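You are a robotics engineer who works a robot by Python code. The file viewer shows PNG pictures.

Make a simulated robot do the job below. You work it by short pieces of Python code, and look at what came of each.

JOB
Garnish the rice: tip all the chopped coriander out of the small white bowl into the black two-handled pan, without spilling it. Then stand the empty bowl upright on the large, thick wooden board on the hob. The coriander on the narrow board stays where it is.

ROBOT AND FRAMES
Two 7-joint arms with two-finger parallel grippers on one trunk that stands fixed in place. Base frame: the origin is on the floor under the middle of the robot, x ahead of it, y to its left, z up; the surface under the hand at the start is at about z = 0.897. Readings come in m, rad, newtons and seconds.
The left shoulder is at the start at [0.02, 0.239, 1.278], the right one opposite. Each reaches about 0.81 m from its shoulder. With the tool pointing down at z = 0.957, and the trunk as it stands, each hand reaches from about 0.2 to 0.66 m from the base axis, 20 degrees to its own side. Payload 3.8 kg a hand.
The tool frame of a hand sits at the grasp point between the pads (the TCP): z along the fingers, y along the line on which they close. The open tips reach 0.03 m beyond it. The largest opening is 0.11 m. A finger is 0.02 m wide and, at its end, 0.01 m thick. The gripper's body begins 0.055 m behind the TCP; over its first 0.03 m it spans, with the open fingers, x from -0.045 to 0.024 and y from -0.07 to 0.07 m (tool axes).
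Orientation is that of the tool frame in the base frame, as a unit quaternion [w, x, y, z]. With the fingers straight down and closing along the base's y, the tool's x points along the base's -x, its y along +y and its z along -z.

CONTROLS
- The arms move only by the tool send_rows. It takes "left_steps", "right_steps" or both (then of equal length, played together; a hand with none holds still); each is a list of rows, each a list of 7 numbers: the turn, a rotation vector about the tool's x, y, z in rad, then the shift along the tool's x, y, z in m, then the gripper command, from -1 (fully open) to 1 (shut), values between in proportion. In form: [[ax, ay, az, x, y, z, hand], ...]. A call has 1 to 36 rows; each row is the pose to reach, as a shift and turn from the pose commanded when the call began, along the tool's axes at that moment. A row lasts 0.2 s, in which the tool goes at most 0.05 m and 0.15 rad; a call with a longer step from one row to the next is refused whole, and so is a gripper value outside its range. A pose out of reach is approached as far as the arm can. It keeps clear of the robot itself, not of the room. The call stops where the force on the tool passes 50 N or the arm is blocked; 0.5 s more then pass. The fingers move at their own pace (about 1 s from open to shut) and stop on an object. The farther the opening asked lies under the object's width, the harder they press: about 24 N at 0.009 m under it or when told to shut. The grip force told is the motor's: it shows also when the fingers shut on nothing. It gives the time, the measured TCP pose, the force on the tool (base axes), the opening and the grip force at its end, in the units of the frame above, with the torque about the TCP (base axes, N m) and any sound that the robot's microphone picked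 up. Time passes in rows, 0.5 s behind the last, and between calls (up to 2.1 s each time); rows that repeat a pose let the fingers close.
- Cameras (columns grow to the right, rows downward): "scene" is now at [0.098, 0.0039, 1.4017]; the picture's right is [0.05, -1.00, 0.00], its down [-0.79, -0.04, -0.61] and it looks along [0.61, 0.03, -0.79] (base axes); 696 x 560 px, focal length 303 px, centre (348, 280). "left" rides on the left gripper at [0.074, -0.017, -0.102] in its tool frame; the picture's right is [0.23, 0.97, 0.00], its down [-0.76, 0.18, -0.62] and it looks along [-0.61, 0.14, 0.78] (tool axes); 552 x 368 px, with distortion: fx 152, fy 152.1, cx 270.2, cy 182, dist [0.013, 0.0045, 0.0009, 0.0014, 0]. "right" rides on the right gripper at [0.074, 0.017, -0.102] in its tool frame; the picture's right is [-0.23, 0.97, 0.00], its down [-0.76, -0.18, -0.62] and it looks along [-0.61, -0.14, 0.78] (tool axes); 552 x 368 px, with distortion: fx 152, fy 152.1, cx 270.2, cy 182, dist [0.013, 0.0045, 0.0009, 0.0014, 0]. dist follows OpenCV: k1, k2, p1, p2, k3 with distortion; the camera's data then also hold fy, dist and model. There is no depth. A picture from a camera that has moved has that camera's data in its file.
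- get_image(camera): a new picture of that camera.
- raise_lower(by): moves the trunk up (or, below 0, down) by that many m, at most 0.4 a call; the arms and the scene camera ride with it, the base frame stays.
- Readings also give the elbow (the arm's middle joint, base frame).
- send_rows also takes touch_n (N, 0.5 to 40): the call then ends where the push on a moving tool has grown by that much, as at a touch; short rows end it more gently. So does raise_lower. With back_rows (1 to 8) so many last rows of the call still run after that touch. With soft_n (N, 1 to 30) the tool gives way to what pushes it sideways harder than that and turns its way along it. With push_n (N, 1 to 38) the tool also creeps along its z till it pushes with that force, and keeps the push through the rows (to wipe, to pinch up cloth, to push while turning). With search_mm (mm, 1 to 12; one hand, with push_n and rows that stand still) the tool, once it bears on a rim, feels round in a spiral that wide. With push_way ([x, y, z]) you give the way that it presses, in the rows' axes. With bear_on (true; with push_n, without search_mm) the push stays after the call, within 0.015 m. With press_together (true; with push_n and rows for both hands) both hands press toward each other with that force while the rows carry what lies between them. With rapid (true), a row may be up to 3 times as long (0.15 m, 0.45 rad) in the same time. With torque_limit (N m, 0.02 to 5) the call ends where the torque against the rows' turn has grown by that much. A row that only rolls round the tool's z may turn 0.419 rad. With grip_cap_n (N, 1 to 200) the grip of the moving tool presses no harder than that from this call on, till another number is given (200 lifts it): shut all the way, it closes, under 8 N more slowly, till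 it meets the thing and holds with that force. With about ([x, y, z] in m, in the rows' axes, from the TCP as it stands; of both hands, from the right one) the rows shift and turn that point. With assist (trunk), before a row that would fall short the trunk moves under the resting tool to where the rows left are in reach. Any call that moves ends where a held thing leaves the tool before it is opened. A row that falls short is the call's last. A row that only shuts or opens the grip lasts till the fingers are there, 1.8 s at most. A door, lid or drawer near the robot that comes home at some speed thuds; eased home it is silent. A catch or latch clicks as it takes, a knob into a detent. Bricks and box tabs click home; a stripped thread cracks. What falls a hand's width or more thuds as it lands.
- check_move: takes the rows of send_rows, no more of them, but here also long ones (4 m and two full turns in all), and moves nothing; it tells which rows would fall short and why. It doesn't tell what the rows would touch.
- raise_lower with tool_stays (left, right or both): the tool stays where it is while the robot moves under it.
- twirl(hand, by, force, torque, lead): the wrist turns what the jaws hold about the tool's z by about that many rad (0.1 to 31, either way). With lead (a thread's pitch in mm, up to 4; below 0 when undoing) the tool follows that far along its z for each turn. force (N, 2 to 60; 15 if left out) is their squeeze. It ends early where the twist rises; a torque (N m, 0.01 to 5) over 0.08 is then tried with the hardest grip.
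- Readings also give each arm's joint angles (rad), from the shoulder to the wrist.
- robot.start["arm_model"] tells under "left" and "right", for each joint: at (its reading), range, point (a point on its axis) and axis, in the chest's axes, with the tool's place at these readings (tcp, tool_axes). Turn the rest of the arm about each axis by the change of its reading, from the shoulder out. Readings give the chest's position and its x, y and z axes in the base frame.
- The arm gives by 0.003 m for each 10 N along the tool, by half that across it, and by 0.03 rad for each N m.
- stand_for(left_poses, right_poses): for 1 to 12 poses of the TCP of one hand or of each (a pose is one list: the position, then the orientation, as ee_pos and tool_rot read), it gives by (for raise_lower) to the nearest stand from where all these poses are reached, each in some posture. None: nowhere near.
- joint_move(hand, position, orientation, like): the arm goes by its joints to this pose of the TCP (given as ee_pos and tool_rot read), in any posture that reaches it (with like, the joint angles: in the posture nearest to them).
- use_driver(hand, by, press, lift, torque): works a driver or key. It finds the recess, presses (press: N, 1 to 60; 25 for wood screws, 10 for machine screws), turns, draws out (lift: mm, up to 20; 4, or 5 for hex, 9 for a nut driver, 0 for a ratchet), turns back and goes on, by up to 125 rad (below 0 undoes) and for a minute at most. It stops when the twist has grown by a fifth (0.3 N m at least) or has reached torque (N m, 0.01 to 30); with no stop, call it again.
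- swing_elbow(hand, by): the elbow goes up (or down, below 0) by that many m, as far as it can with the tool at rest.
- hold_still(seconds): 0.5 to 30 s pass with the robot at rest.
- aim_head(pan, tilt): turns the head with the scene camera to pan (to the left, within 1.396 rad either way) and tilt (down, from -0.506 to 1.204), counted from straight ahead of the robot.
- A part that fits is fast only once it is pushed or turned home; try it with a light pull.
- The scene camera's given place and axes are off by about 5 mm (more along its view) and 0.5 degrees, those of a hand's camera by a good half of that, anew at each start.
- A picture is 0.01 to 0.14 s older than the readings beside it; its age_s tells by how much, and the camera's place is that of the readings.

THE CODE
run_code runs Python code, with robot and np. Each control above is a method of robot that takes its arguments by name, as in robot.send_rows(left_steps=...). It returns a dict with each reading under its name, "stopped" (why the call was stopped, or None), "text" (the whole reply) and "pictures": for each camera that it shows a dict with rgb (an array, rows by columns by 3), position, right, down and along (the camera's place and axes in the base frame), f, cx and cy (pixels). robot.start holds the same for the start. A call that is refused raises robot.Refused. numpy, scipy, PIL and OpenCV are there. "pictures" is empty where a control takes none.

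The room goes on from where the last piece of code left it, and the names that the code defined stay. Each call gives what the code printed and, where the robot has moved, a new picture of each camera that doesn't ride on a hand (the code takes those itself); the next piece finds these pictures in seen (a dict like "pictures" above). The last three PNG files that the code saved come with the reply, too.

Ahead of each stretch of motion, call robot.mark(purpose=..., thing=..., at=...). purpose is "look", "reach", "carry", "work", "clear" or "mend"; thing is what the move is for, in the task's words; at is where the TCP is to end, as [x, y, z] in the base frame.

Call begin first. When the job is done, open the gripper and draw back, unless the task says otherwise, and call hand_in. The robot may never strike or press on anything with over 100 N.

Request:
begin()

```text
The code runs in /workdir/runs/start0.
time_s: 0.0
left_ee_pos: [0.4654, 0.3621, 1.3623]
left_tool_rot: [0.001, 0.001, 1.0, 0.0]
left_contact_force: [-0.5, -0.2, 0.0]
left_ft_torque: [-0.04, -0.01, -0.01]
left_grip_width: 0.1101
left_finger_force: 0.0
left_joint angles: [-0.559, 2.464, 0.705, 1.265, 2.285, -1.714, 0.302]
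left_elbow: [0.1779, 0.4284, 1.491]
right_ee_pos: [0.4803, -0.0774, 1.3527]
right_tool_rot: [0.0, 0.0, 1.0, 0.001]
right_contact_force: [-0.7, 1.0, -0.5]
right_ft_torque: [0.01, 0.0, 0.03]
right_grip_width: 0.1099
right_finger_force: 0.1
right_joint angles: [1.984, 0.237, -1.368, 1.133, -1.307, 1.998, -2.145]
right_elbow: [0.3095, -0.2844, 1.413]
trunk travel left (down, up): [-0.375, 0.195]
chest position: [0.0013, -0.0002, 1.2778]
chest axes: [[1.0, -0.0002, 0.0], [0.0002, 1.0, 0.0], [0.0, 0.0, 1.0]]
head pan, tilt: [0.051, 0.911]
at 0 s; pictures: scene
```

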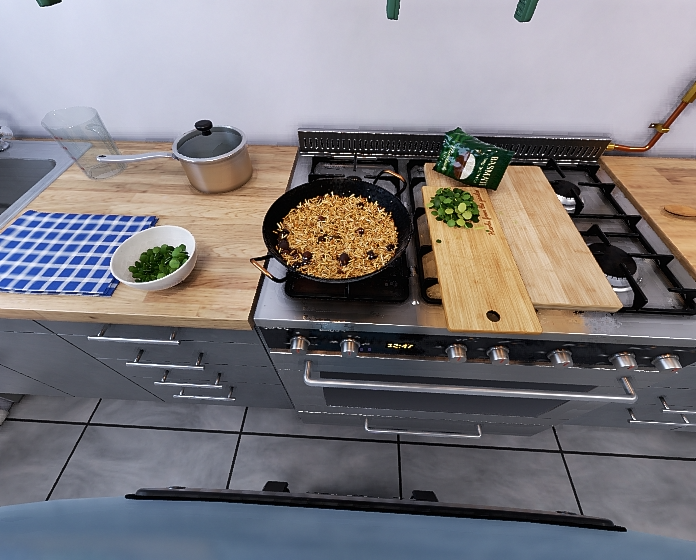

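```python
from PIL import Image
import cv2, json
print({k:v for k,v in robot.start.items() if k not in('pictures','text')})
def save(p,name,scale=2):
    im=Image.fromarray(p['rgb']); im=im.resize((im.width*scale,im.height*scale),Image.LANCZOS); im.save(name)
P0={}
for c in ['scene','left','right']:
    r=robot.get_image(camera=c)
    P0[c]=r['pictures'][c]
    print(c,{k:v for k,v in P0[c].items() if k!='rgb'})
    save(P0[c],f'{c}0.png')
```

```text
{'stopped': None, 'time_s': 0.0, 'left_ee_pos': [0.4654, 0.3621, 1.3623], 'left_tool_rot': [0.001, 0.001, 1.0, 0.0], 'left_contact_force': [-0.5, -0.2, 0.0], 'left_ft_torque': [-0.04, -0.01, -0.01], 'left_grip_width': 0.1101, 'left_finger_force': 0.0, 'left_joint angles': [-0.559, 2.464, 0.705, 1.265, 2.285, -1.714, 0.302], 'left_elbow': [0.1779, 0.4284, 1.491], 'right_ee_pos': [0.4803, -0.0774, 1.3527], 'right_tool_rot': [0.0, 0.0, 1.0, 0.001], 'right_contact_force': [-0.7, 1.0, -0.5], 'right_ft_torque': [0.01, 0.0, 0.03], 'right_grip_width': 0.1099, 'right_finger_force': 0.1, 'right_joint angles': [1.984, 0.237, -1.368, 1.133, -1.307, 1.998, -2.145], 'right_elbow': [0.3095, -0.2844, 1.413], 'trunk travel left (down, up)': [-0.375, 0.195], 'chest position': [0.0013, -0.0002, 1.2778], 'chest axes': [[1.0, -0.0002, 0.0], [0.0002, 1.0, 0.0], [0.0, 0.0, 1.0]], 'head pan, tilt': [0.051, 0.911], 'arm_model': {'left': {'at': [-0.55851, 2.46475, 0.70494, 1.26484, 2.28481, -1.71322, 0.30124], 'range': [[-1.15192, 2.96706], [-0.40143, 2.56563], [-2.56563, 2.56563], [0.03491, 2.51327], [-2.86234, 2.86234], [-2.00713, 2.00713], [-3.00197, 3.00197]], 'point': [[0.02, 0.1698, 0.0], [0.02, 0.2388, 0.0], [0.06, 0.2994, 0.0639], [0.1786, 0.4258, 0.2114], [0.2727, 0.42, 0.2441], [0.464, 0.3607, 0.273], [0.464, 0.3607, 0.218]], 'axis': [[0.0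, -1.0, 0.0], [0.8481, 0.0, -0.5299], [-0.4131, -0.6263, -0.6612], [0.2968, 0.5938, -0.7479], [-0.9454, 0.2931, -0.1425], [-0.2961, -0.9552, -0.0003], [-0.0006, -0.0001, 1.0]], 'slides': [False, False, False, False, False, False, False], 'tcp': [0.4641, 0.3607, 0.083], 'tool_axes': [[-1.0, -0.0007, -0.0006], [-0.0007, 1.0, 0.0001], [0.0006, 0.0001, -1.0]]}, 'right': {'at': [1.98444, 0.23649, -1.36886, 1.13307, -1.30725, 1.99893, -2.14536], 'range': [[-1.15192, 2.96706], [-0.40143, 2.56563], [-2.56563, 2.56563], [0.03491, 2.51327], [-2.86234, 2.86234], [-2.00713, 2.00713], [-3.00197, 3.00197]], 'point': [[0.02, -0.1698, 0.0], [0.02, -0.2388, 0.0], [0.1061, -0.2615, 0.0378], [0.3108, -0.2862, 0.1341], [0.3802, -0.2317, 0.1807], [0.4803, -0.0772, 0.2648], [0.4803, -0.0772, 0.2098]], 'axis': [[0.0, -1.0, 0.0], [0.4019, 0.0, -0.9157], [0.8902, -0.2343, 0.3907], [-0.4368, -0.195, 0.8782], [0.4947, 0.7633, 0.4155], [-0.8392, 0.5438, 0.0], [0.0002, 0.0004, -1.0]], 'slides': [False, False, False, False, False, False, False], 'tcp': [0.4803, -0.0772, 0.0748], 'tool_axes': [[-1.0, 0.0005, -0.0002], [0.0005, 1.0, 0.0004], [0.0002, 0.0004, -1.0]]}}}
scene {'position': array([0.098 , 0.0039, 1.4017]), 'right': array([ 0.0511, -0.9987,  0.    ]), 'down': array([-0.7895, -0.0404, -0.6124]), 'along': array([ 0.6116,  0.0313, -0.7905]), 'f': 302.6, 'cx': 348.0, 'cy': 280.0, 'age_s': 0.038}
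left {'position': array([0.389 , 0.3454, 1.4626]), 'right': array([-0.2274,  0.9738,  0.    ]), 'down': array([0.761 , 0.1776, 0.6239]), 'along': array([ 0.6075,  0.1419, -0.7815]), 'f': 152.0, 'cx': 270.2, 'cy': 182.0, 'fy': 152.1, 'dist': array([0.013 , 0.0045, 0.0009, 0.0014, 0.    ]), 'model': 'radial', 'age_s': 0.03}
right {'position': array([ 0.4073, -0.0605,  1.456 ]), 'right': array([0.2286, 0.9735, 0.0023]), 'down': array([ 0.761 , -0.1802,  0.6232]), 'along': array([ 0.6071, -0.1408, -0.7821]), 'f': 152.0, 'cx': 270.2, 'cy': 182.0, 'fy': 152.1, 'dist': array([0.013 , 0.0045, 0.0009, 0.0014, 0.    ]), 'model': 'radial', 'age_s': 0.035}
at 0 s; pictures: scene0.png, left0.png, right0.png
```

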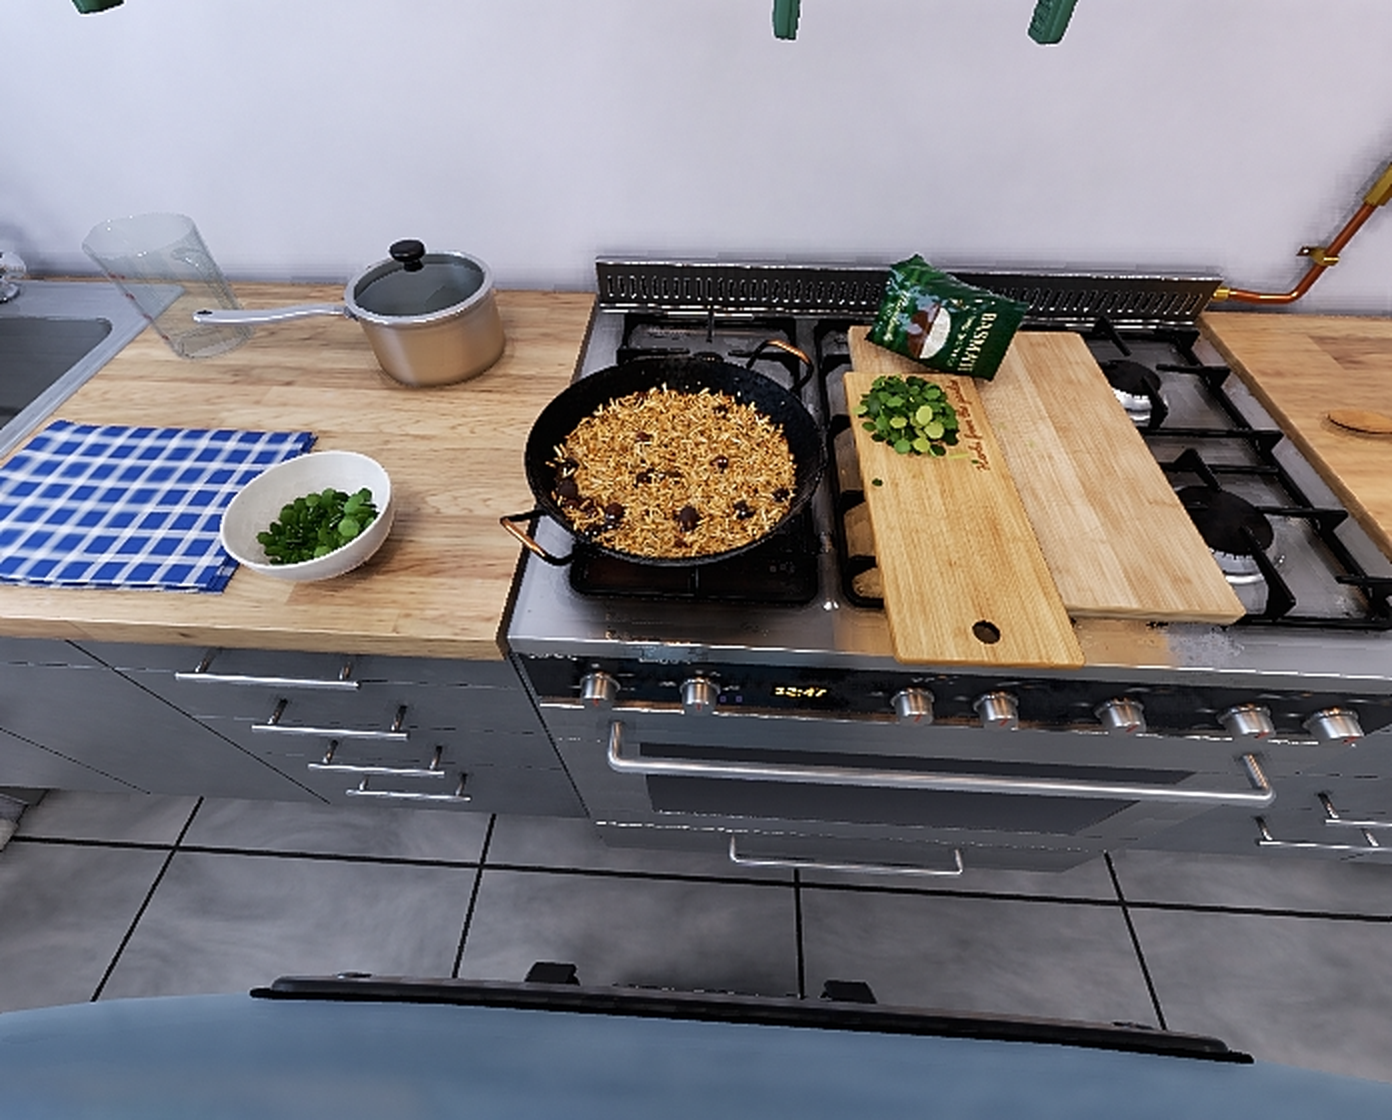

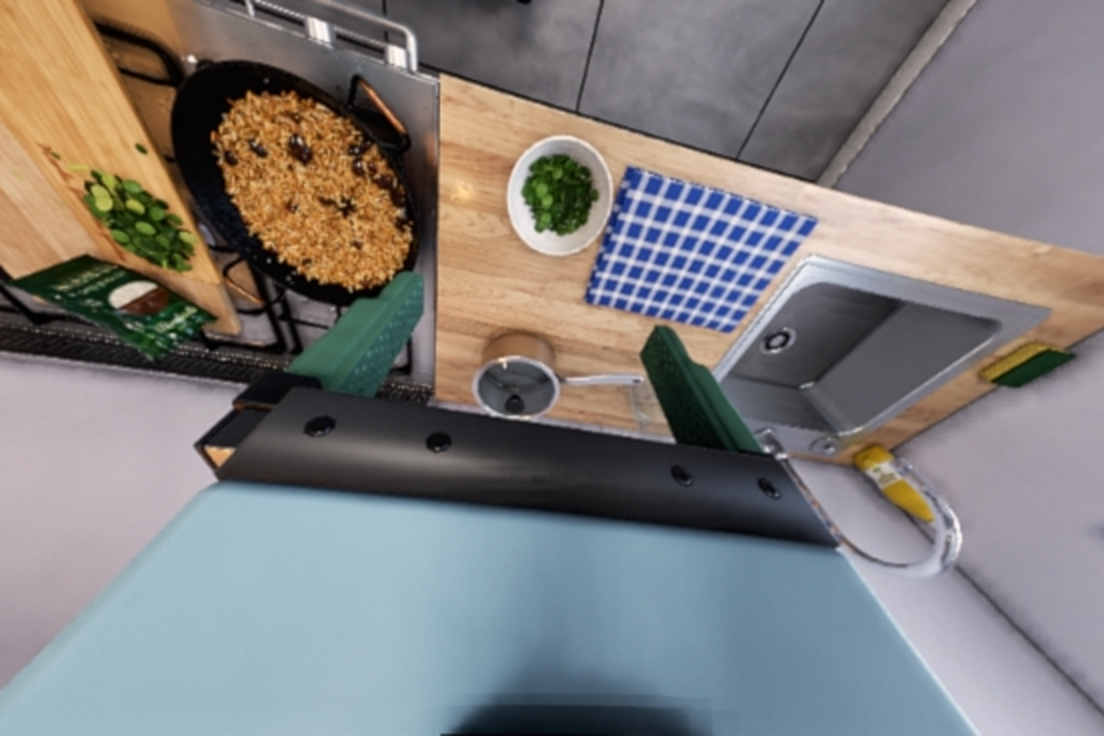

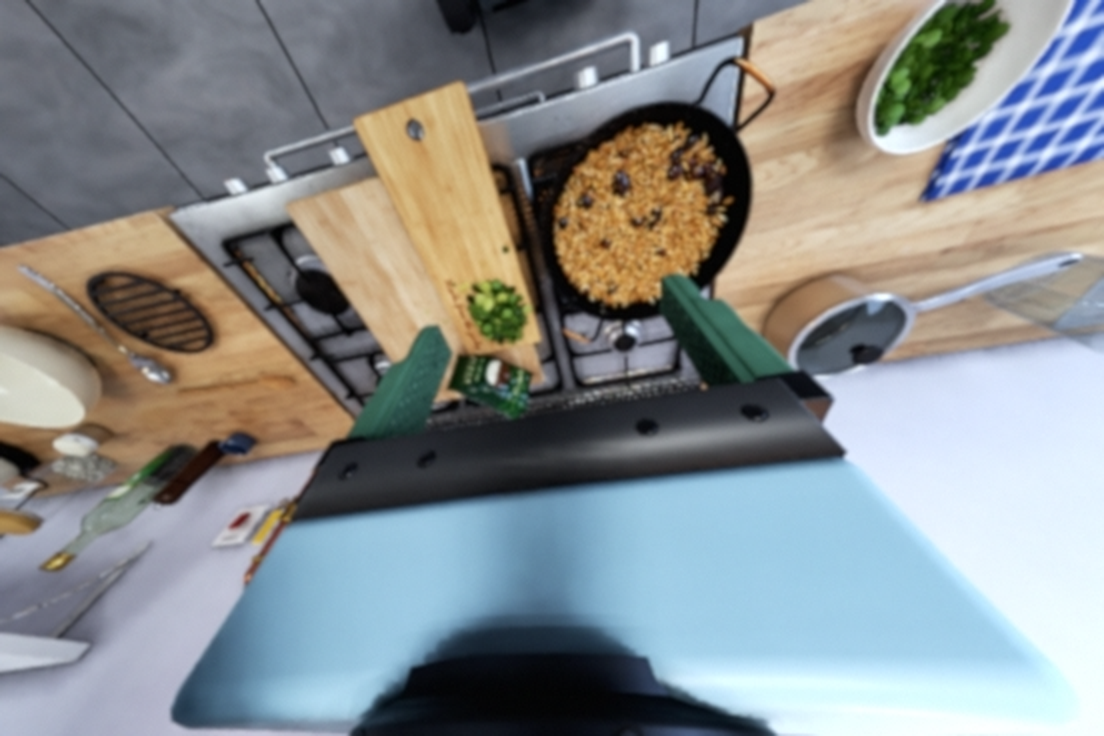

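```python
from scipy.spatial.transform import Rotation as Rot
from scipy.optimize import least_squares
def camR(p): return np.array([p['right'],p['down'],p['along']])
def Kof(p): return np.array([[p['f'],0,p['cx']],[0,p.get('fy',p['f']),p['cy']],[0,0,1.]])
def Dof(p): return np.array(p.get('dist',np.zeros(5)),float)
def ray(p,uv):
    xy=cv2.undistortPoints(np.array([[uv]],float),Kof(p),Dof(p))[0,0]
    d=camR(p).T@np.array([xy[0],xy[1],1.]); return d/np.linalg.norm(d)
def onz(p,uv,z):
    d=ray(p,uv); o=np.array(p['position']); return o+d*(z-o[2])/d[2]
def proj(p,X):
    X=np.atleast_2d(X).astype(float); c=(X-p['position'])@camR(p).T
    uv,_=cv2.projectPoints(c,np.zeros(3),np.zeros(3),Kof(p),Dof(p)); return uv[:,0]
def tri(obs):
    A=np.zeros((3,3));b=np.zeros(3)
    for p,uv in obs:
        d=ray(p,uv);M=np.eye(3)-np.outer(d,d);A+=M;b+=M@p['position']
    X=np.linalg.solve(A,b)
    return X,[np.round(proj(p,X)[0]-uv,1) for p,uv in obs]
from PIL import ImageDraw
def crop(p,box,s,name,pts=None,grid=10):
    im=Image.fromarray(p['rgb']).crop(box); im=im.resize((im.width*s,im.height*s),Image.BICUBIC)
    d=ImageDraw.Draw(im)
    if grid:
        for x in range((box[0]//grid+1)*grid,box[2],grid):
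            X=(x-box[0]+.5)*s; d.line([X,0,X,8],fill='red'); d.text((X+2,8),str(x),fill='red')
        for y in range((box[1]//grid+1)*grid,box[3],grid):
            Y=(y-box[1]+.5)*s; d.line([0,Y,8,Y],fill='red'); d.text((10,Y-5),str(y),fill='red')
    if pts is not None:
        for u,v in pts:
            X=(u-box[0]+.5)*s;Y=(v-box[1]+.5)*s; d.ellipse([X-1.5,Y-1.5,X+1.5,Y+1.5],fill='magenta')
    im.save(name)
crop(P0['scene'],(95,210,215,310),9,'a.png')
crop(P0['left'],(240,55,330,140),11,'b.png')
crop(P0['right'],(415,0,552,100),8,'c.png')
```

```text
at 0 s; pictures: a.png, b.png, c.png
```

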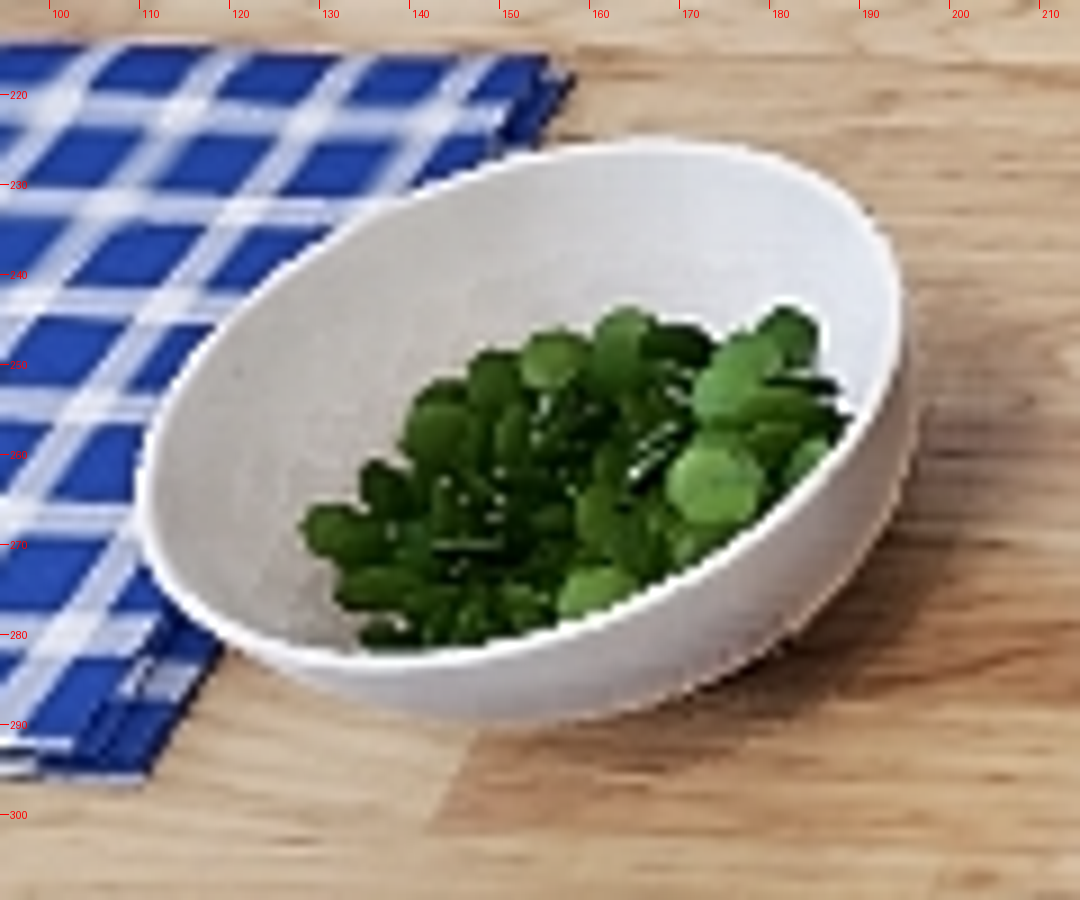

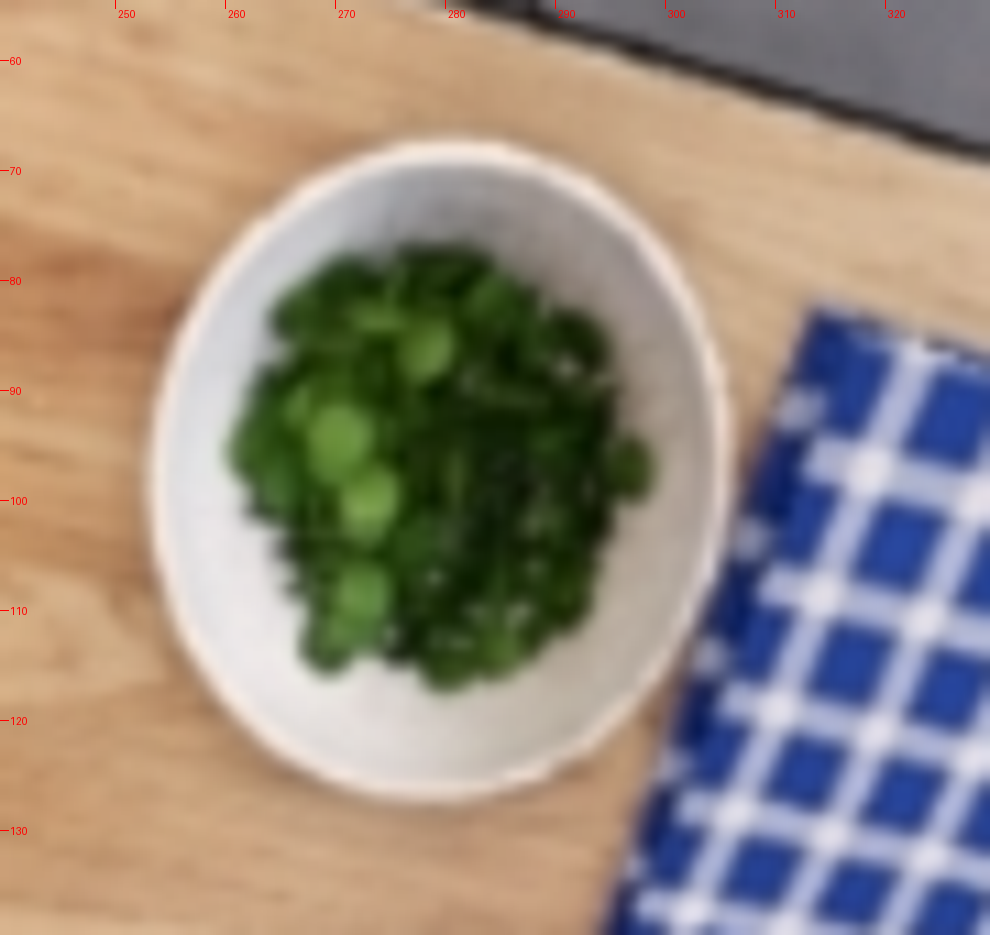

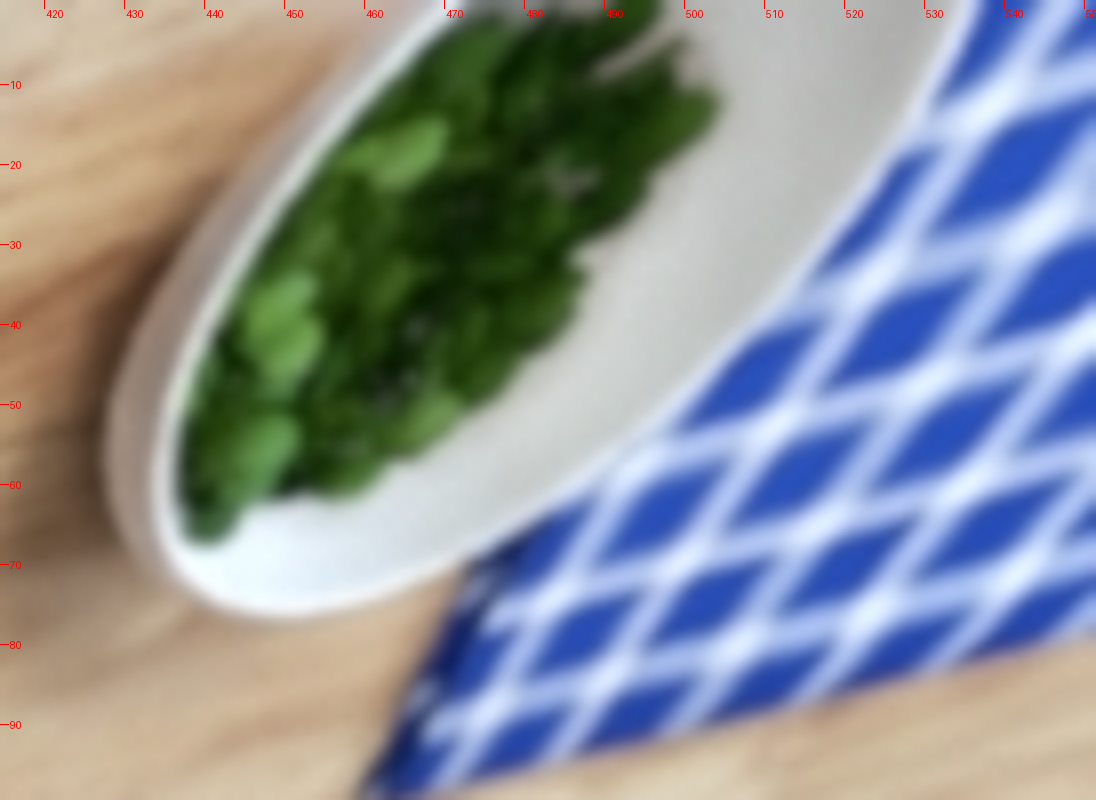

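```python
def c2p(pts,box,s): return [((x/s)-.5+box[0],(y/s)-.5+box[1]) for x,y in pts]
rs=c2p([(137,490),(160,385),(230,305),(330,230),(450,178),(560,147),(660,138),(760,148),(850,192),(900,270),(905,340),(875,420),(810,490),(720,560),(600,620),(480,655),(370,664),(260,652),(175,600)],(95,210),9)
rl=c2p([(450,136),(560,163),(660,240),(718,350),(733,460),(718,580),(660,695),(560,775),(430,803),(310,780),(215,700),(160,590),(146,480),(165,360),(230,245),(330,165)],(240,55),11)
rr=c2p([(430,5),(340,115),(250,225),(185,350),(153,470),(170,570),(220,608),(290,618),(400,592),(520,525),(660,420),(790,290),(890,160),(960,40)],(415,0),8)
def fitcircle(obs,x0):
    def res(x):
        out=[]
        for p,pts in obs:
            for uv in pts:
                X=onz(p,uv,x[2]); out.append(np.hypot(X[0]-x[0],X[1]-x[1])-x[3])
        return out
    s=least_squares(res,x0); return s.x,np.std(s.fun)
S,L,R_=P0['scene'],P0['left'],P0['right']
print(fitcircle([(S,rs),(L,rl),(R_,rr)],[.45,.4,.95,.07]))
print(fitcircle([(S,rs),(L,rl)],[.45,.4,.95,.07]))
print(fitcircle([(R_,rr),(L,rl)],[.45,.4,.95,.07]))
# towel corner
print(tri([(S,c2p([(577,75)],(95,210),9)[0]),(R_,c2p([(360,797)],(415,0),8)[0])]))
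print(tri([(S,c2p([(148,782)],(95,210),9)[0]),(L,c2p([(812,307)],(240,55),11)[0])]))
crop(S,(240,155,430,310),6,'a.png')
crop(L,(70,15,225,165),7,'b.png')
crop(R_,(255,15,400,185),6,'c.png')
```

```text
(array([0.47304313, 0.39125434, 0.98029034, 0.07596747]), np.float64(0.0020333028275234455))
(array([0.47072483, 0.39096819, 0.98285893, 0.07543933]), np.float64(0.0006916844084967439))
(array([0.47362398, 0.3916341 , 0.97734962, 0.07642876]), np.float64(0.001871007651552588))
(array([0.64378582, 0.49196854, 0.91166273]), [array([0.6, 0.3]), array([ 0.7, -0. ])])
(array([0.41125357, 0.48414035, 0.91405466]), [array([ 0.1, -0.1]), array([ 0.1, -0.1])])
at 0 s; pictures: a.png, b.png, c.png
```

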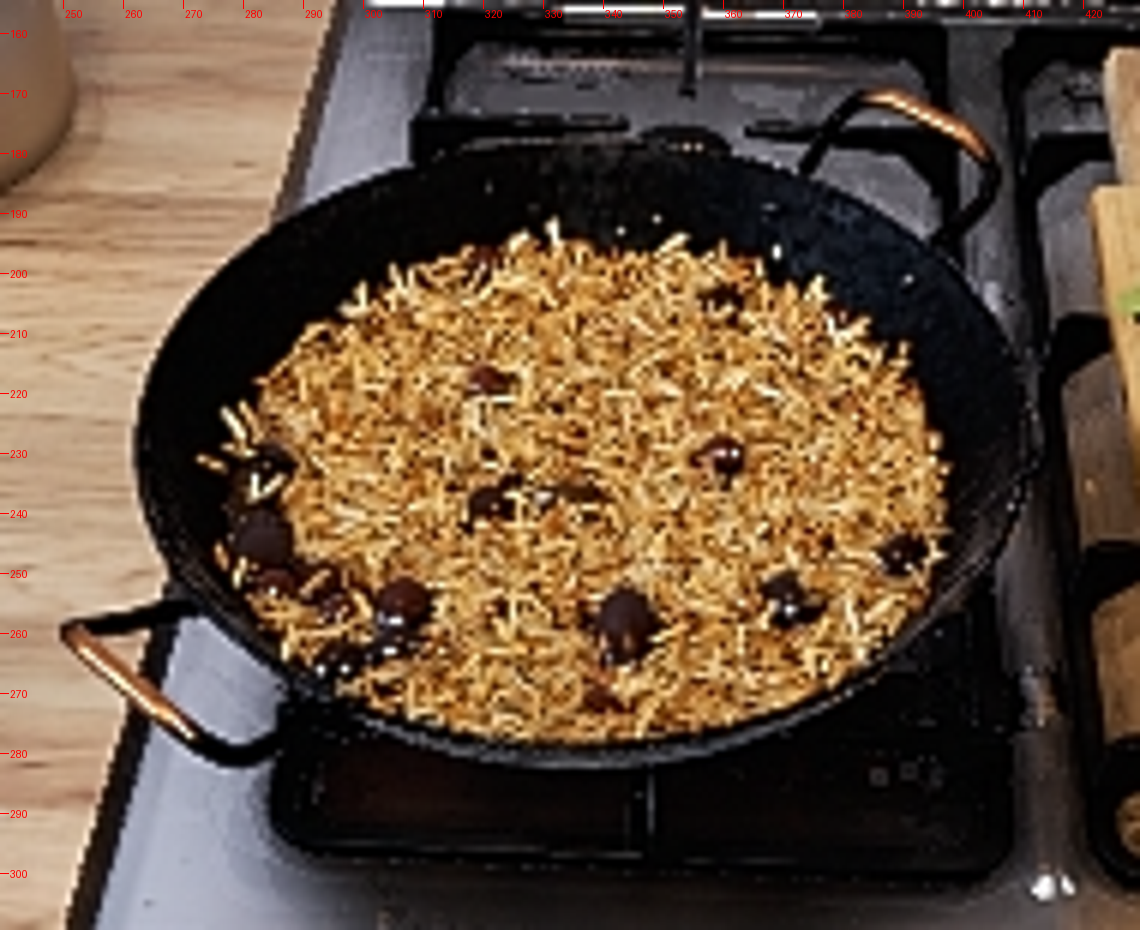

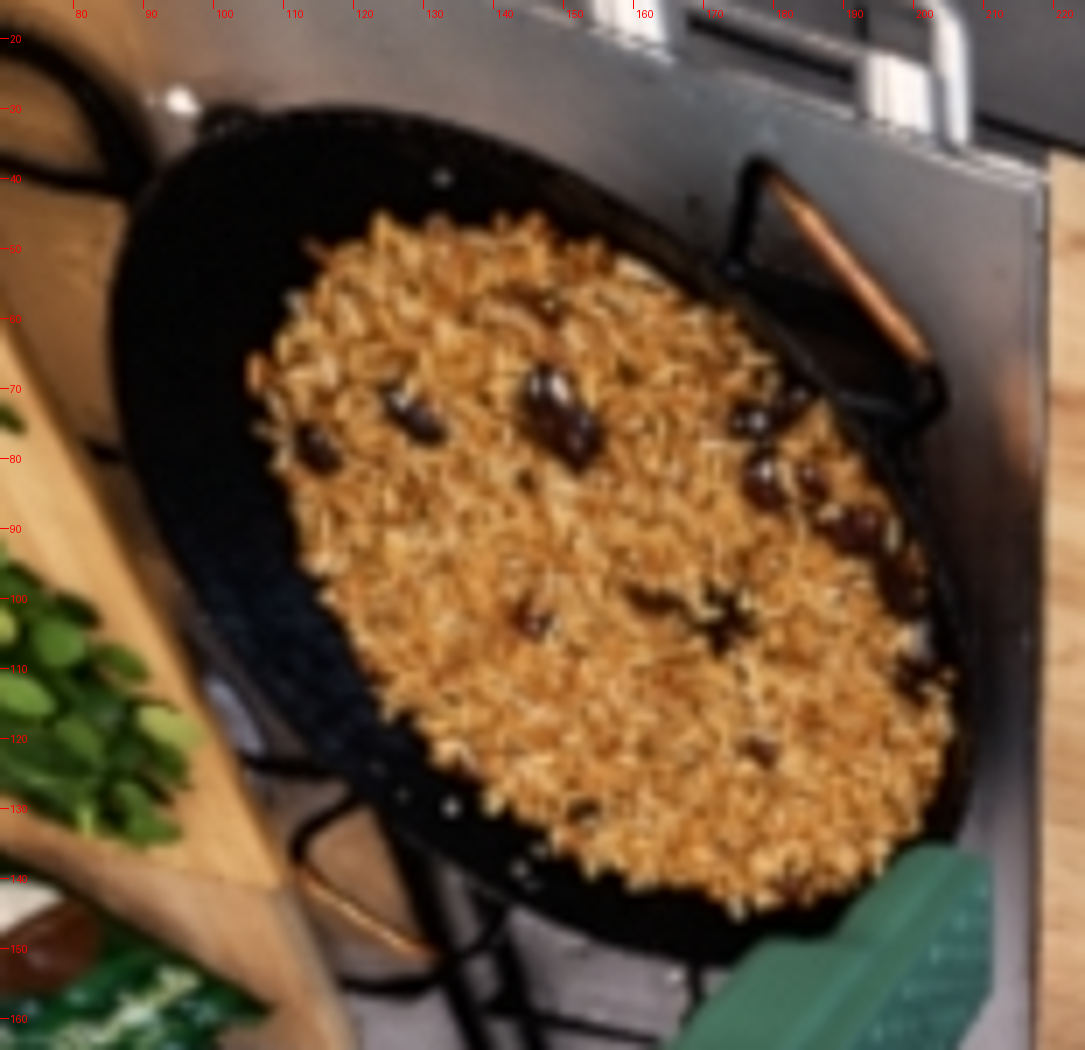

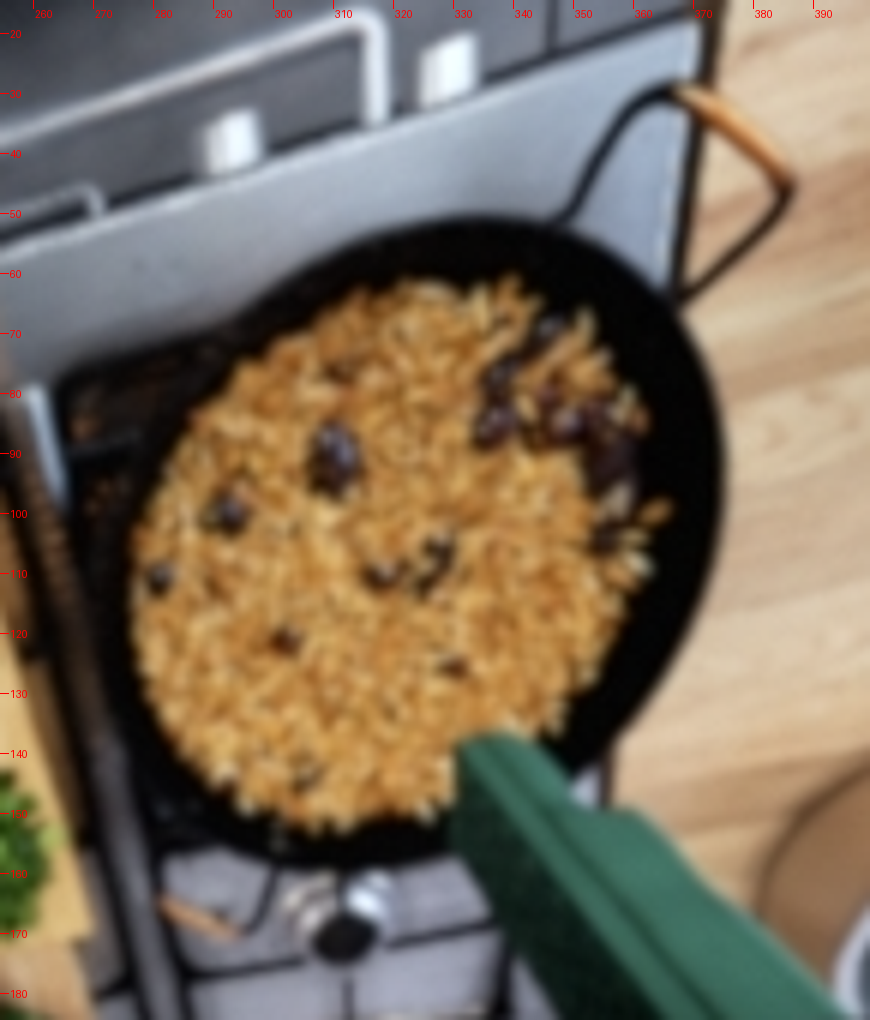

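```python
ps=c2p([(135,440),(165,325),(270,225),(400,165),(560,143),(780,165),(935,245),(1020,350),(1035,440),(1000,560),(900,660),(760,740),(580,770),(400,742),(260,665),(165,560)],(240,155),6)
pl=c2p([(350,105),(500,135),(650,215),(800,350),(900,490),(965,650),(960,800),(700,965),(520,910),(330,770),(190,610),(120,430),(112,290),(160,175),(250,120)],(70,15),7)
pr=c2p([(480,215),(590,240),(680,315),(725,450),(705,600),(620,735),(400,865),(270,860),(160,790),(95,640),(290,285),(380,235)],(255,15),6)
print(fitcircle([(S,ps),(L,pl),(R_,pr)],[.5,.05,1.,.14]))
print(fitcircle([(S,ps),(L,pl)],[.5,.05,1.,.14]))
a=lambda x,y:c2p([(x,y)],(240,155),6)[0]
b=lambda x,y:c2p([(x,y)],(70,15),7)[0]
c=lambda x,y:c2p([(x,y)],(255,15),6)[0]
print('rice',tri([(S,a(722,456)),(L,b(530,618)),(R_,c(286,640))]))
print('rice',tri([(S,a(487,381)),(L,b(760,750)),(R_,c(453,665))]))
print('rice',tri([(S,a(903,555)),(L,b(316,448)),(R_,c(160,578))]))
print('handle',tri([(S,a(68,630)),(L,b(930,368)),(R_,c(790,185))]))
print('handle',tri([(S,a(200,745)),(L,b(770,172)),(R_,c(675,92))]))
print('handle2',tri([(S,a(868,97)),(L,b(432,955)),(R_,c(238,933))]))
print('handle2',tri([(S,a(985,152)),(L,b(300,875)),(R_,c(160,903))]))
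crop(S,(405,115,645,345),5,'a.png')
crop(R_,(130,25,290,220),6,'b.png')
crop(L,(0,0,140,190),6,'c.png')
```

```text
(array([0.56357215, 0.05068092, 0.99132065, 0.14791166]), np.float64(0.003863431823825262))
(array([0.5631198 , 0.05038455, 0.99122825, 0.14950124]), np.float64(0.0028523520133251798))
rice (array([0.57527439, 0.00423747, 0.95718362]), [array([-0.5,  0.3]), array([-0.2,  0.9]), array([-0.3, -0.6])])
rice (array([0.60963629, 0.09074268, 0.95770167]), [array([-0.2,  0.5]), array([-0.3,  0.7]), array([ 0. , -0.5])])
rice (array([ 0.52962792, -0.05657781,  0.9582041 ]), [array([-1.3,  0. ]), array([-0.1,  0.8]), array([-0.8, -0.5])])
handle (array([0.44183527, 0.19102905, 1.00510546]), [array([ 0.4, -0.1]), array([0.3, 1.2]), array([ 0.4, -1.6])])
handle (array([0.40481471, 0.14579058, 1.00326656]), [array([-0., -1.]), array([0.9, 2. ]), array([-0.5, -2.6])])
handle2 (array([ 0.72208595, -0.04607908,  1.00664132]), [array([-0.4,  0.6]), array([-0.5,  0.4]), array([-0.1, -0.1])])
handle2 (array([ 0.69175797, -0.08825394,  1.00563498]), [array([-0.7,  0.2]), array([-0.2,  0.2]), array([-0.3, -0. ])])
at 0 s; pictures: a.png, b.png, c.png
```

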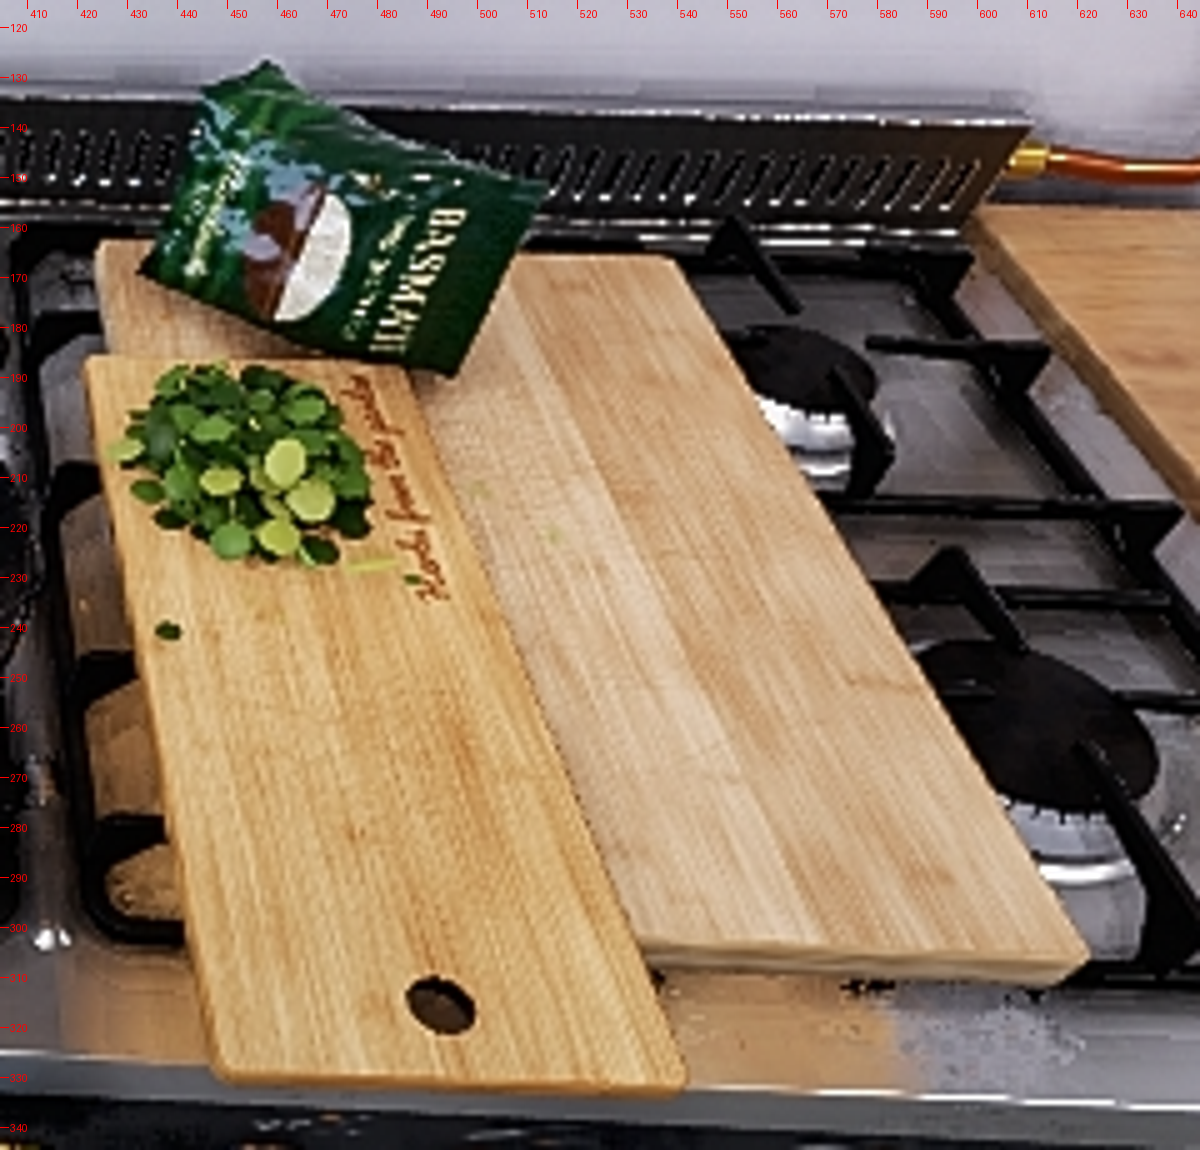

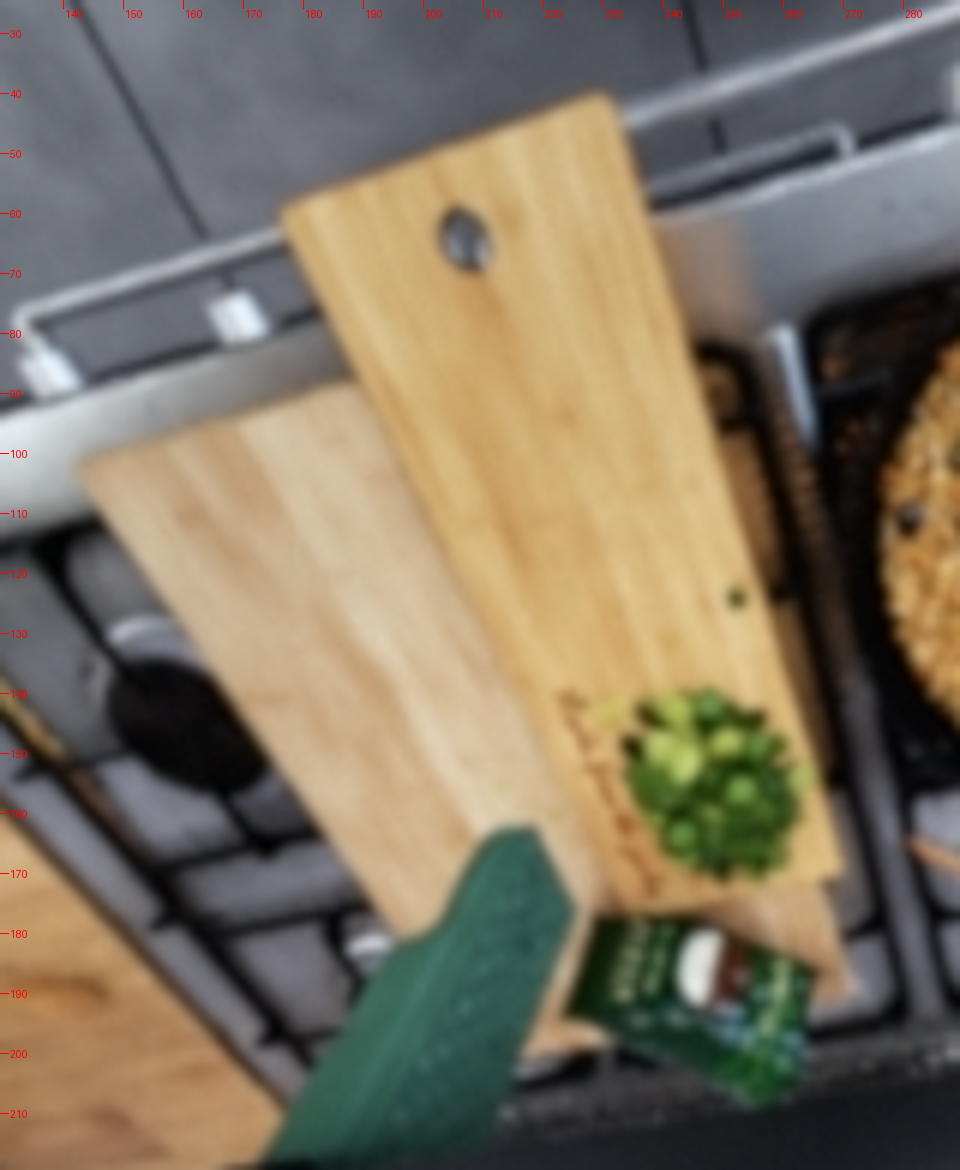

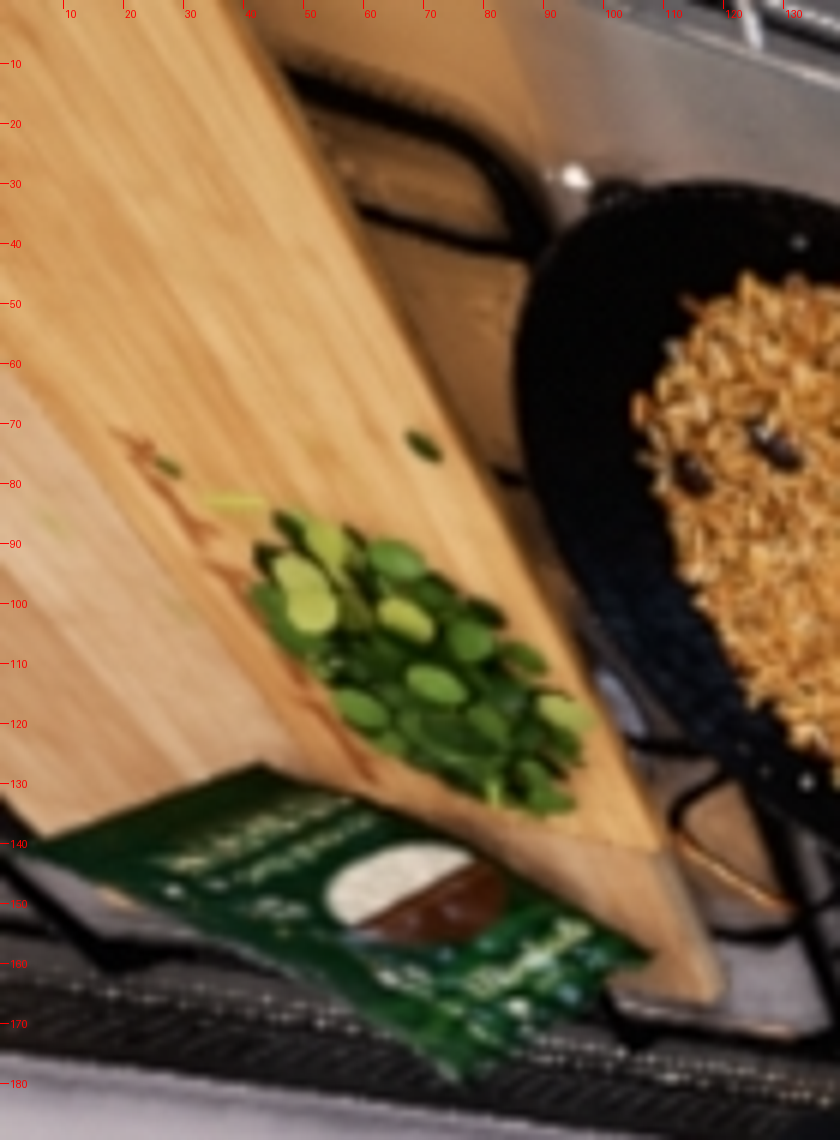

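```python
a=lambda x,y:c2p([(x,y)],(405,115),5)[0]
b=lambda x,y:c2p([(x,y)],(130,25),6)[0]
c=lambda x,y:c2p([(x,y)],(0,0),6)[0]
print('thick near right',tri([(S,a(1092,955)),(R_,b(73,468))]))
print('thick far left',tri([(S,a(97,242)),(R_,b(855,997)),(L,c(712,1003))]))
print('narrow far left',tri([(S,a(84,357)),(R_,b(843,877)),(L,c(665,852))]))
print('narrow near left',tri([(S,a(215,1075)),(R_,b(610,85))]))
print('narrow near right',tri([(S,a(690,1086)),(R_,b(275,208))]))
print('hole',tri([(S,a(441,1004)),(R_,b(466,238))]))
print('leaf',tri([(S,a(168,631)),(R_,b(737,598)),(L,c(424,446))]))
print('bag',tri([(S,a(455,378)),(R_,b(598,918)),(L,c(262,763))]))
print('bag top',tri([(S,a(548,184)),(R_,b(566,1017)),(L,c(22,848))]))
for z in (0.955,0.965,0.975):
  print(z,[np.round(onz(S,a(*q),z),3) for q in [(1092,955),(675,258),(640,938),(97,242)]])
  print('  narrow right',[np.round(onz(S,a(*q),z+.01),3) for q in [(690,1086),(410,372)]])
```

```text
thick near right (array([ 0.41631834, -0.46291601,  0.94762919]), [array([-4. ,  0.1]), array([-2.3, -0. ])])
thick far left (array([ 0.84150355, -0.15591787,  0.95864512]), [array([-1.2,  0.1]), array([-0.6, -0.1]), array([-0.2,  0.2])])
narrow far left (array([ 0.73136786, -0.13835641,  0.96387746]), [array([-0.9,  0.2]), array([-0.5, -0.5]), array([-0.3,  0.7])])
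narrow near left (array([ 0.3480454 , -0.14466594,  0.95646174]), [array([-2. , -0.3]), array([-1.4, -0.1])])
narrow near right (array([ 0.3512458 , -0.297862  ,  0.95710327]), [array([-3.1, -0.2]), array([-2. , -0.2])])
hole (array([ 0.37801589, -0.2236352 ,  0.95847062]), [array([-2.6, -0.3]), array([-1.7, -0.1])])
leaf (array([ 0.54463235, -0.15289969,  0.9665779 ]), [array([-1.4, -0.1]), array([-1.1, -0.6]), array([0.2, 0.9])])
bag (array([ 0.72337783, -0.30921597,  0.96535859]), [array([-2.2, -0.3]), array([-1.5, -0.6]), array([0.4, 0.8])])
bag top (array([ 0.73389435, -0.31494441,  1.05354395]), [array([-3.8,  1.1]), array([-1.8,  0.1]), array([-1. ,  0.6])])
0.955 [array([ 0.412, -0.463,  0.955]), array([ 0.849, -0.463,  0.955]), array([ 0.411, -0.307,  0.955]), array([ 0.848, -0.16 ,  0.955])]
  narrow right [array([ 0.347, -0.297,  0.965]), array([ 0.727, -0.294,  0.965])]
0.965 [array([ 0.405, -0.452,  0.965]), array([ 0.832, -0.453,  0.965]), array([ 0.404, -0.3  ,  0.965]), array([ 0.832, -0.157,  0.965])]
  narrow right [array([ 0.341, -0.29 ,  0.975]), array([ 0.712, -0.287,  0.975])]
0.975 [array([ 0.398, -0.442,  0.975]), array([ 0.815, -0.442,  0.975]), array([ 0.397, -0.293,  0.975]), array([ 0.815, -0.153,  0.975])]
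  narrow right [array([ 0.335, -0.284,  0.985]), array([ 0.698, -0.28 ,  0.985])]
at 0 s; pictures: none, as the robot has not moved
```

```python
aS=lambda x,y:c2p([(x,y)],(405,115),5)[0]; aR=lambda x,y:c2p([(x,y)],(130,25),6)[0]; aL=lambda x,y:c2p([(x,y)],(0,0),6)[0]
pS=lambda x,y:c2p([(x,y)],(240,155),6)[0]; pL=lambda x,y:c2p([(x,y)],(70,15),7)[0]; pR=lambda x,y:c2p([(x,y)],(255,15),6)[0]
bS=lambda x,y:c2p([(x,y)],(95,210),9)[0]; bL=lambda x,y:c2p([(x,y)],(240,55),11)[0]; bR=lambda x,y:c2p([(x,y)],(415,0),8)[0]
corr={'thickNR':{0:aS(1092,955),2:aR(73,468)},'thickFL':{0:aS(97,242),2:aR(855,997),1:aL(712,1003)},'narFL':{0:aS(84,357),2:aR(843,877),1:aL(665,852)},
'narNL':{0:aS(215,1075),2:aR(610,85)},'narNR':{0:aS(690,1086),2:aR(275,208)},'hole':{0:aS(441,1004),2:aR(466,238)},'leaf':{0:aS(168,631),2:aR(737,598),1:aL(424,446)},
'bag':{0:aS(455,378),2:aR(598,918),1:aL(262,763)},'r1':{0:pS(722,456),1:pL(530,618),2:pR(286,640)},'r2':{0:pS(487,381),1:pL(760,750),2:pR(453,665)},'r3':{0:pS(903,555),1:pL(316,448),2:pR(160,578)},
'h1':{0:pS(68,630),1:pL(930,368),2:pR(790,185)},'h3':{0:pS(868,97),1:pL(432,955),2:pR(238,933)},'h4':{0:pS(985,152),1:pL(300,875),2:pR(160,903)},
'tw1':{0:bS(577,75),2:bR(360,797),1:(292.5,150.5)},'tw2':{0:bS(148,782),1:bL(812,307)},'leafA':{0:bS(714,483),1:bL(340,438),2:bR(280,310)},'leafB':{0:bS(598,592),1:bL(425,348),2:bR(408,152)},
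'cnt':{0:(248,321),1:(219.5,36.5)},'knob':{0:(203.3,124),1:(257,202),2:(432,177)}}
cams0=[S,L,R_]
def adj(p,x):
    q=dict(p); Rm=Rot.from_rotvec(x[:3]).as_matrix()
    for k in('right','down','along'): q[k]=Rm@p[k]
    q['position']=p['position']+x[3:6]; return q
names=list(corr)
X0=[tri([(cams0[i],uv) for i,uv in corr[n].items()])[0] for n in names]
def res(x):
    cs=[adj(cams0[i],x[6*i:6*i+6]) for i in range(3)]; out=[]
    for i,s in enumerate((1,.6,.6)):
        out+=list(x[6*i:6*i+3]/(.006*s))+list(x[6*i+3:6*i+6]/(.004*s))
    bc=x[18:22]
    for p,pts in zip(cs,(rs,rl,rr)):
        for uv in pts:
            X=onz(p,uv,bc[2]); out.append((np.hypot(X[0]-bc[0],X[1]-bc[1])-bc[3])/.002)
    for j,n in enumerate(names):
        for i,uv in corr[n].items(): out+=list((proj(cs[i],x[22+3*j:25+3*j])[0]-uv)/.7)
    return np.array(out)
s=least_squares(res,np.r_[np.zeros(18),.472,.391,.98,.076,np.ravel(X0)],loss='soft_l1')
print(np.round(s.x[:18].reshape(3,6),4),s.x[18:22],np.std(s.fun))
for j,n in enumerate(names): print(n,np.round(s.x[22+3*j:25+3*j],3))
camadj=s.x[:18].reshape(3,6).copy()
S2,L2,R2=[adj(cams0[i],camadj[i]) for i in range(3)]
bc=s.x[18:22].copy()
print('pan',fitcircle([(S2,ps),(L2,pl),(R2,pr)],[.5,.05,1.,.14]))
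silS=c2p([(918,400),(912,460),(880,530),(830,600),(790,640),(720,680),(620,715),(520,728),(420,718),(330,695),(260,665)],(95,210),9)
silR=c2p([(370,0),(300,105),(225,190),(160,285),(115,385),(103,450),(115,520),(145,570)],(415,0),8)
zs=np.linspace(0,.07,15)
for nm,p,pts in(('S',S2,silS),('R',R2,silR)):
    print(nm,[ (round(d,3),round(min(np.hypot(*(onz(p,uv,bc[2]-d)[:2]-bc[:2])) for uv in pts),4)) for d in zs])
```

```text
[[ 0.0006 -0.      0.0017  0.0033  0.0012 -0.0053]
 [ 0.0009 -0.001  -0.0001  0.0012  0.0004 -0.0009]
 [ 0.      0.001   0.001  -0.0036 -0.0009  0.0037]] [0.47288772 0.3922909  0.97860571 0.07561325] 0.44816500207234927
thickNR [ 0.414 -0.458  0.952]
thickFL [ 0.844 -0.156  0.955]
narFL [ 0.732 -0.137  0.961]
narNL [ 0.345 -0.142  0.962]
narNR [ 0.349 -0.294  0.962]
hole [ 0.375 -0.221  0.963]
leaf [ 0.544 -0.152  0.965]
bag [ 0.724 -0.31   0.963]
r1 [0.575 0.005 0.956]
r2 [0.609 0.092 0.956]
r3 [ 0.53  -0.056  0.956]
h1 [0.441 0.192 1.005]
h3 [ 0.723 -0.045  1.004]
h4 [ 0.693 -0.087  1.003]
tw1 [0.642 0.494 0.911]
tw2 [0.413 0.486 0.909]
leafA [0.47  0.364 0.949]
leafB [0.443 0.381 0.946]
cnt [0.376 0.206 0.905]
knob [0.825 0.393 1.048]
pan (array([0.56280788, 0.0519719 , 0.99020698, 0.14758902]), np.float64(0.002769304209857379))
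S [(np.float64(0.0), np.float64(0.0784)), (np.float64(0.005), np.float64(0.0763)), (np.float64(0.01), np.float64(0.0746)), (np.float64(0.015), np.float64(0.0733)), (np.float64(0.02), np.float64(0.0706)), (np.float64(0.025), np.float64(0.0683)), (np.float64(0.03), np.float64(0.0663)), (np.float64(0.035), np.float64(0.0639)), (np.float64(0.04), np.float64(0.0599)), (np.float64(0.045), np.float64(0.0562)), (np.float64(0.05), np.float64(0.0518)), (np.float64(0.055), np.float64(0.0468)), (np.float64(0.06), np.float64(0.0417)), (np.float64(0.065), np.float64(0.0366)), (np.float64(0.07), np.float64(0.0315))]
R [(np.float64(0.0), np.float64(0.08)), (np.float64(0.005), np.float64(0.0776)), (np.float64(0.01), np.float64(0.0754)), (np.float64(0.015), np.float64(0.0734)), (np.float64(0.02), np.float64(0.0716)), (np.float64(0.025), np.float64(0.0692)), (np.float64(0.03), np.float64(0.0663)), (np.float64(0.035), np.float64(0.0633)), (np.float64(0.04), np.float64(0.0599)), (np.float64(0.045), np.float64(0.0561)), (np.float64(0.05), np.float64(0.0523)), (np.float64(0.055), np.float64(0.0485)), (np.float64(0.06), np.float64(0.0448)), (np.float64(0.065), np.float64(0.0411)), (np.float64(0.07), np.float64(0.0373))]
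at 0 s; pictures: none, as the robot has not moved
```

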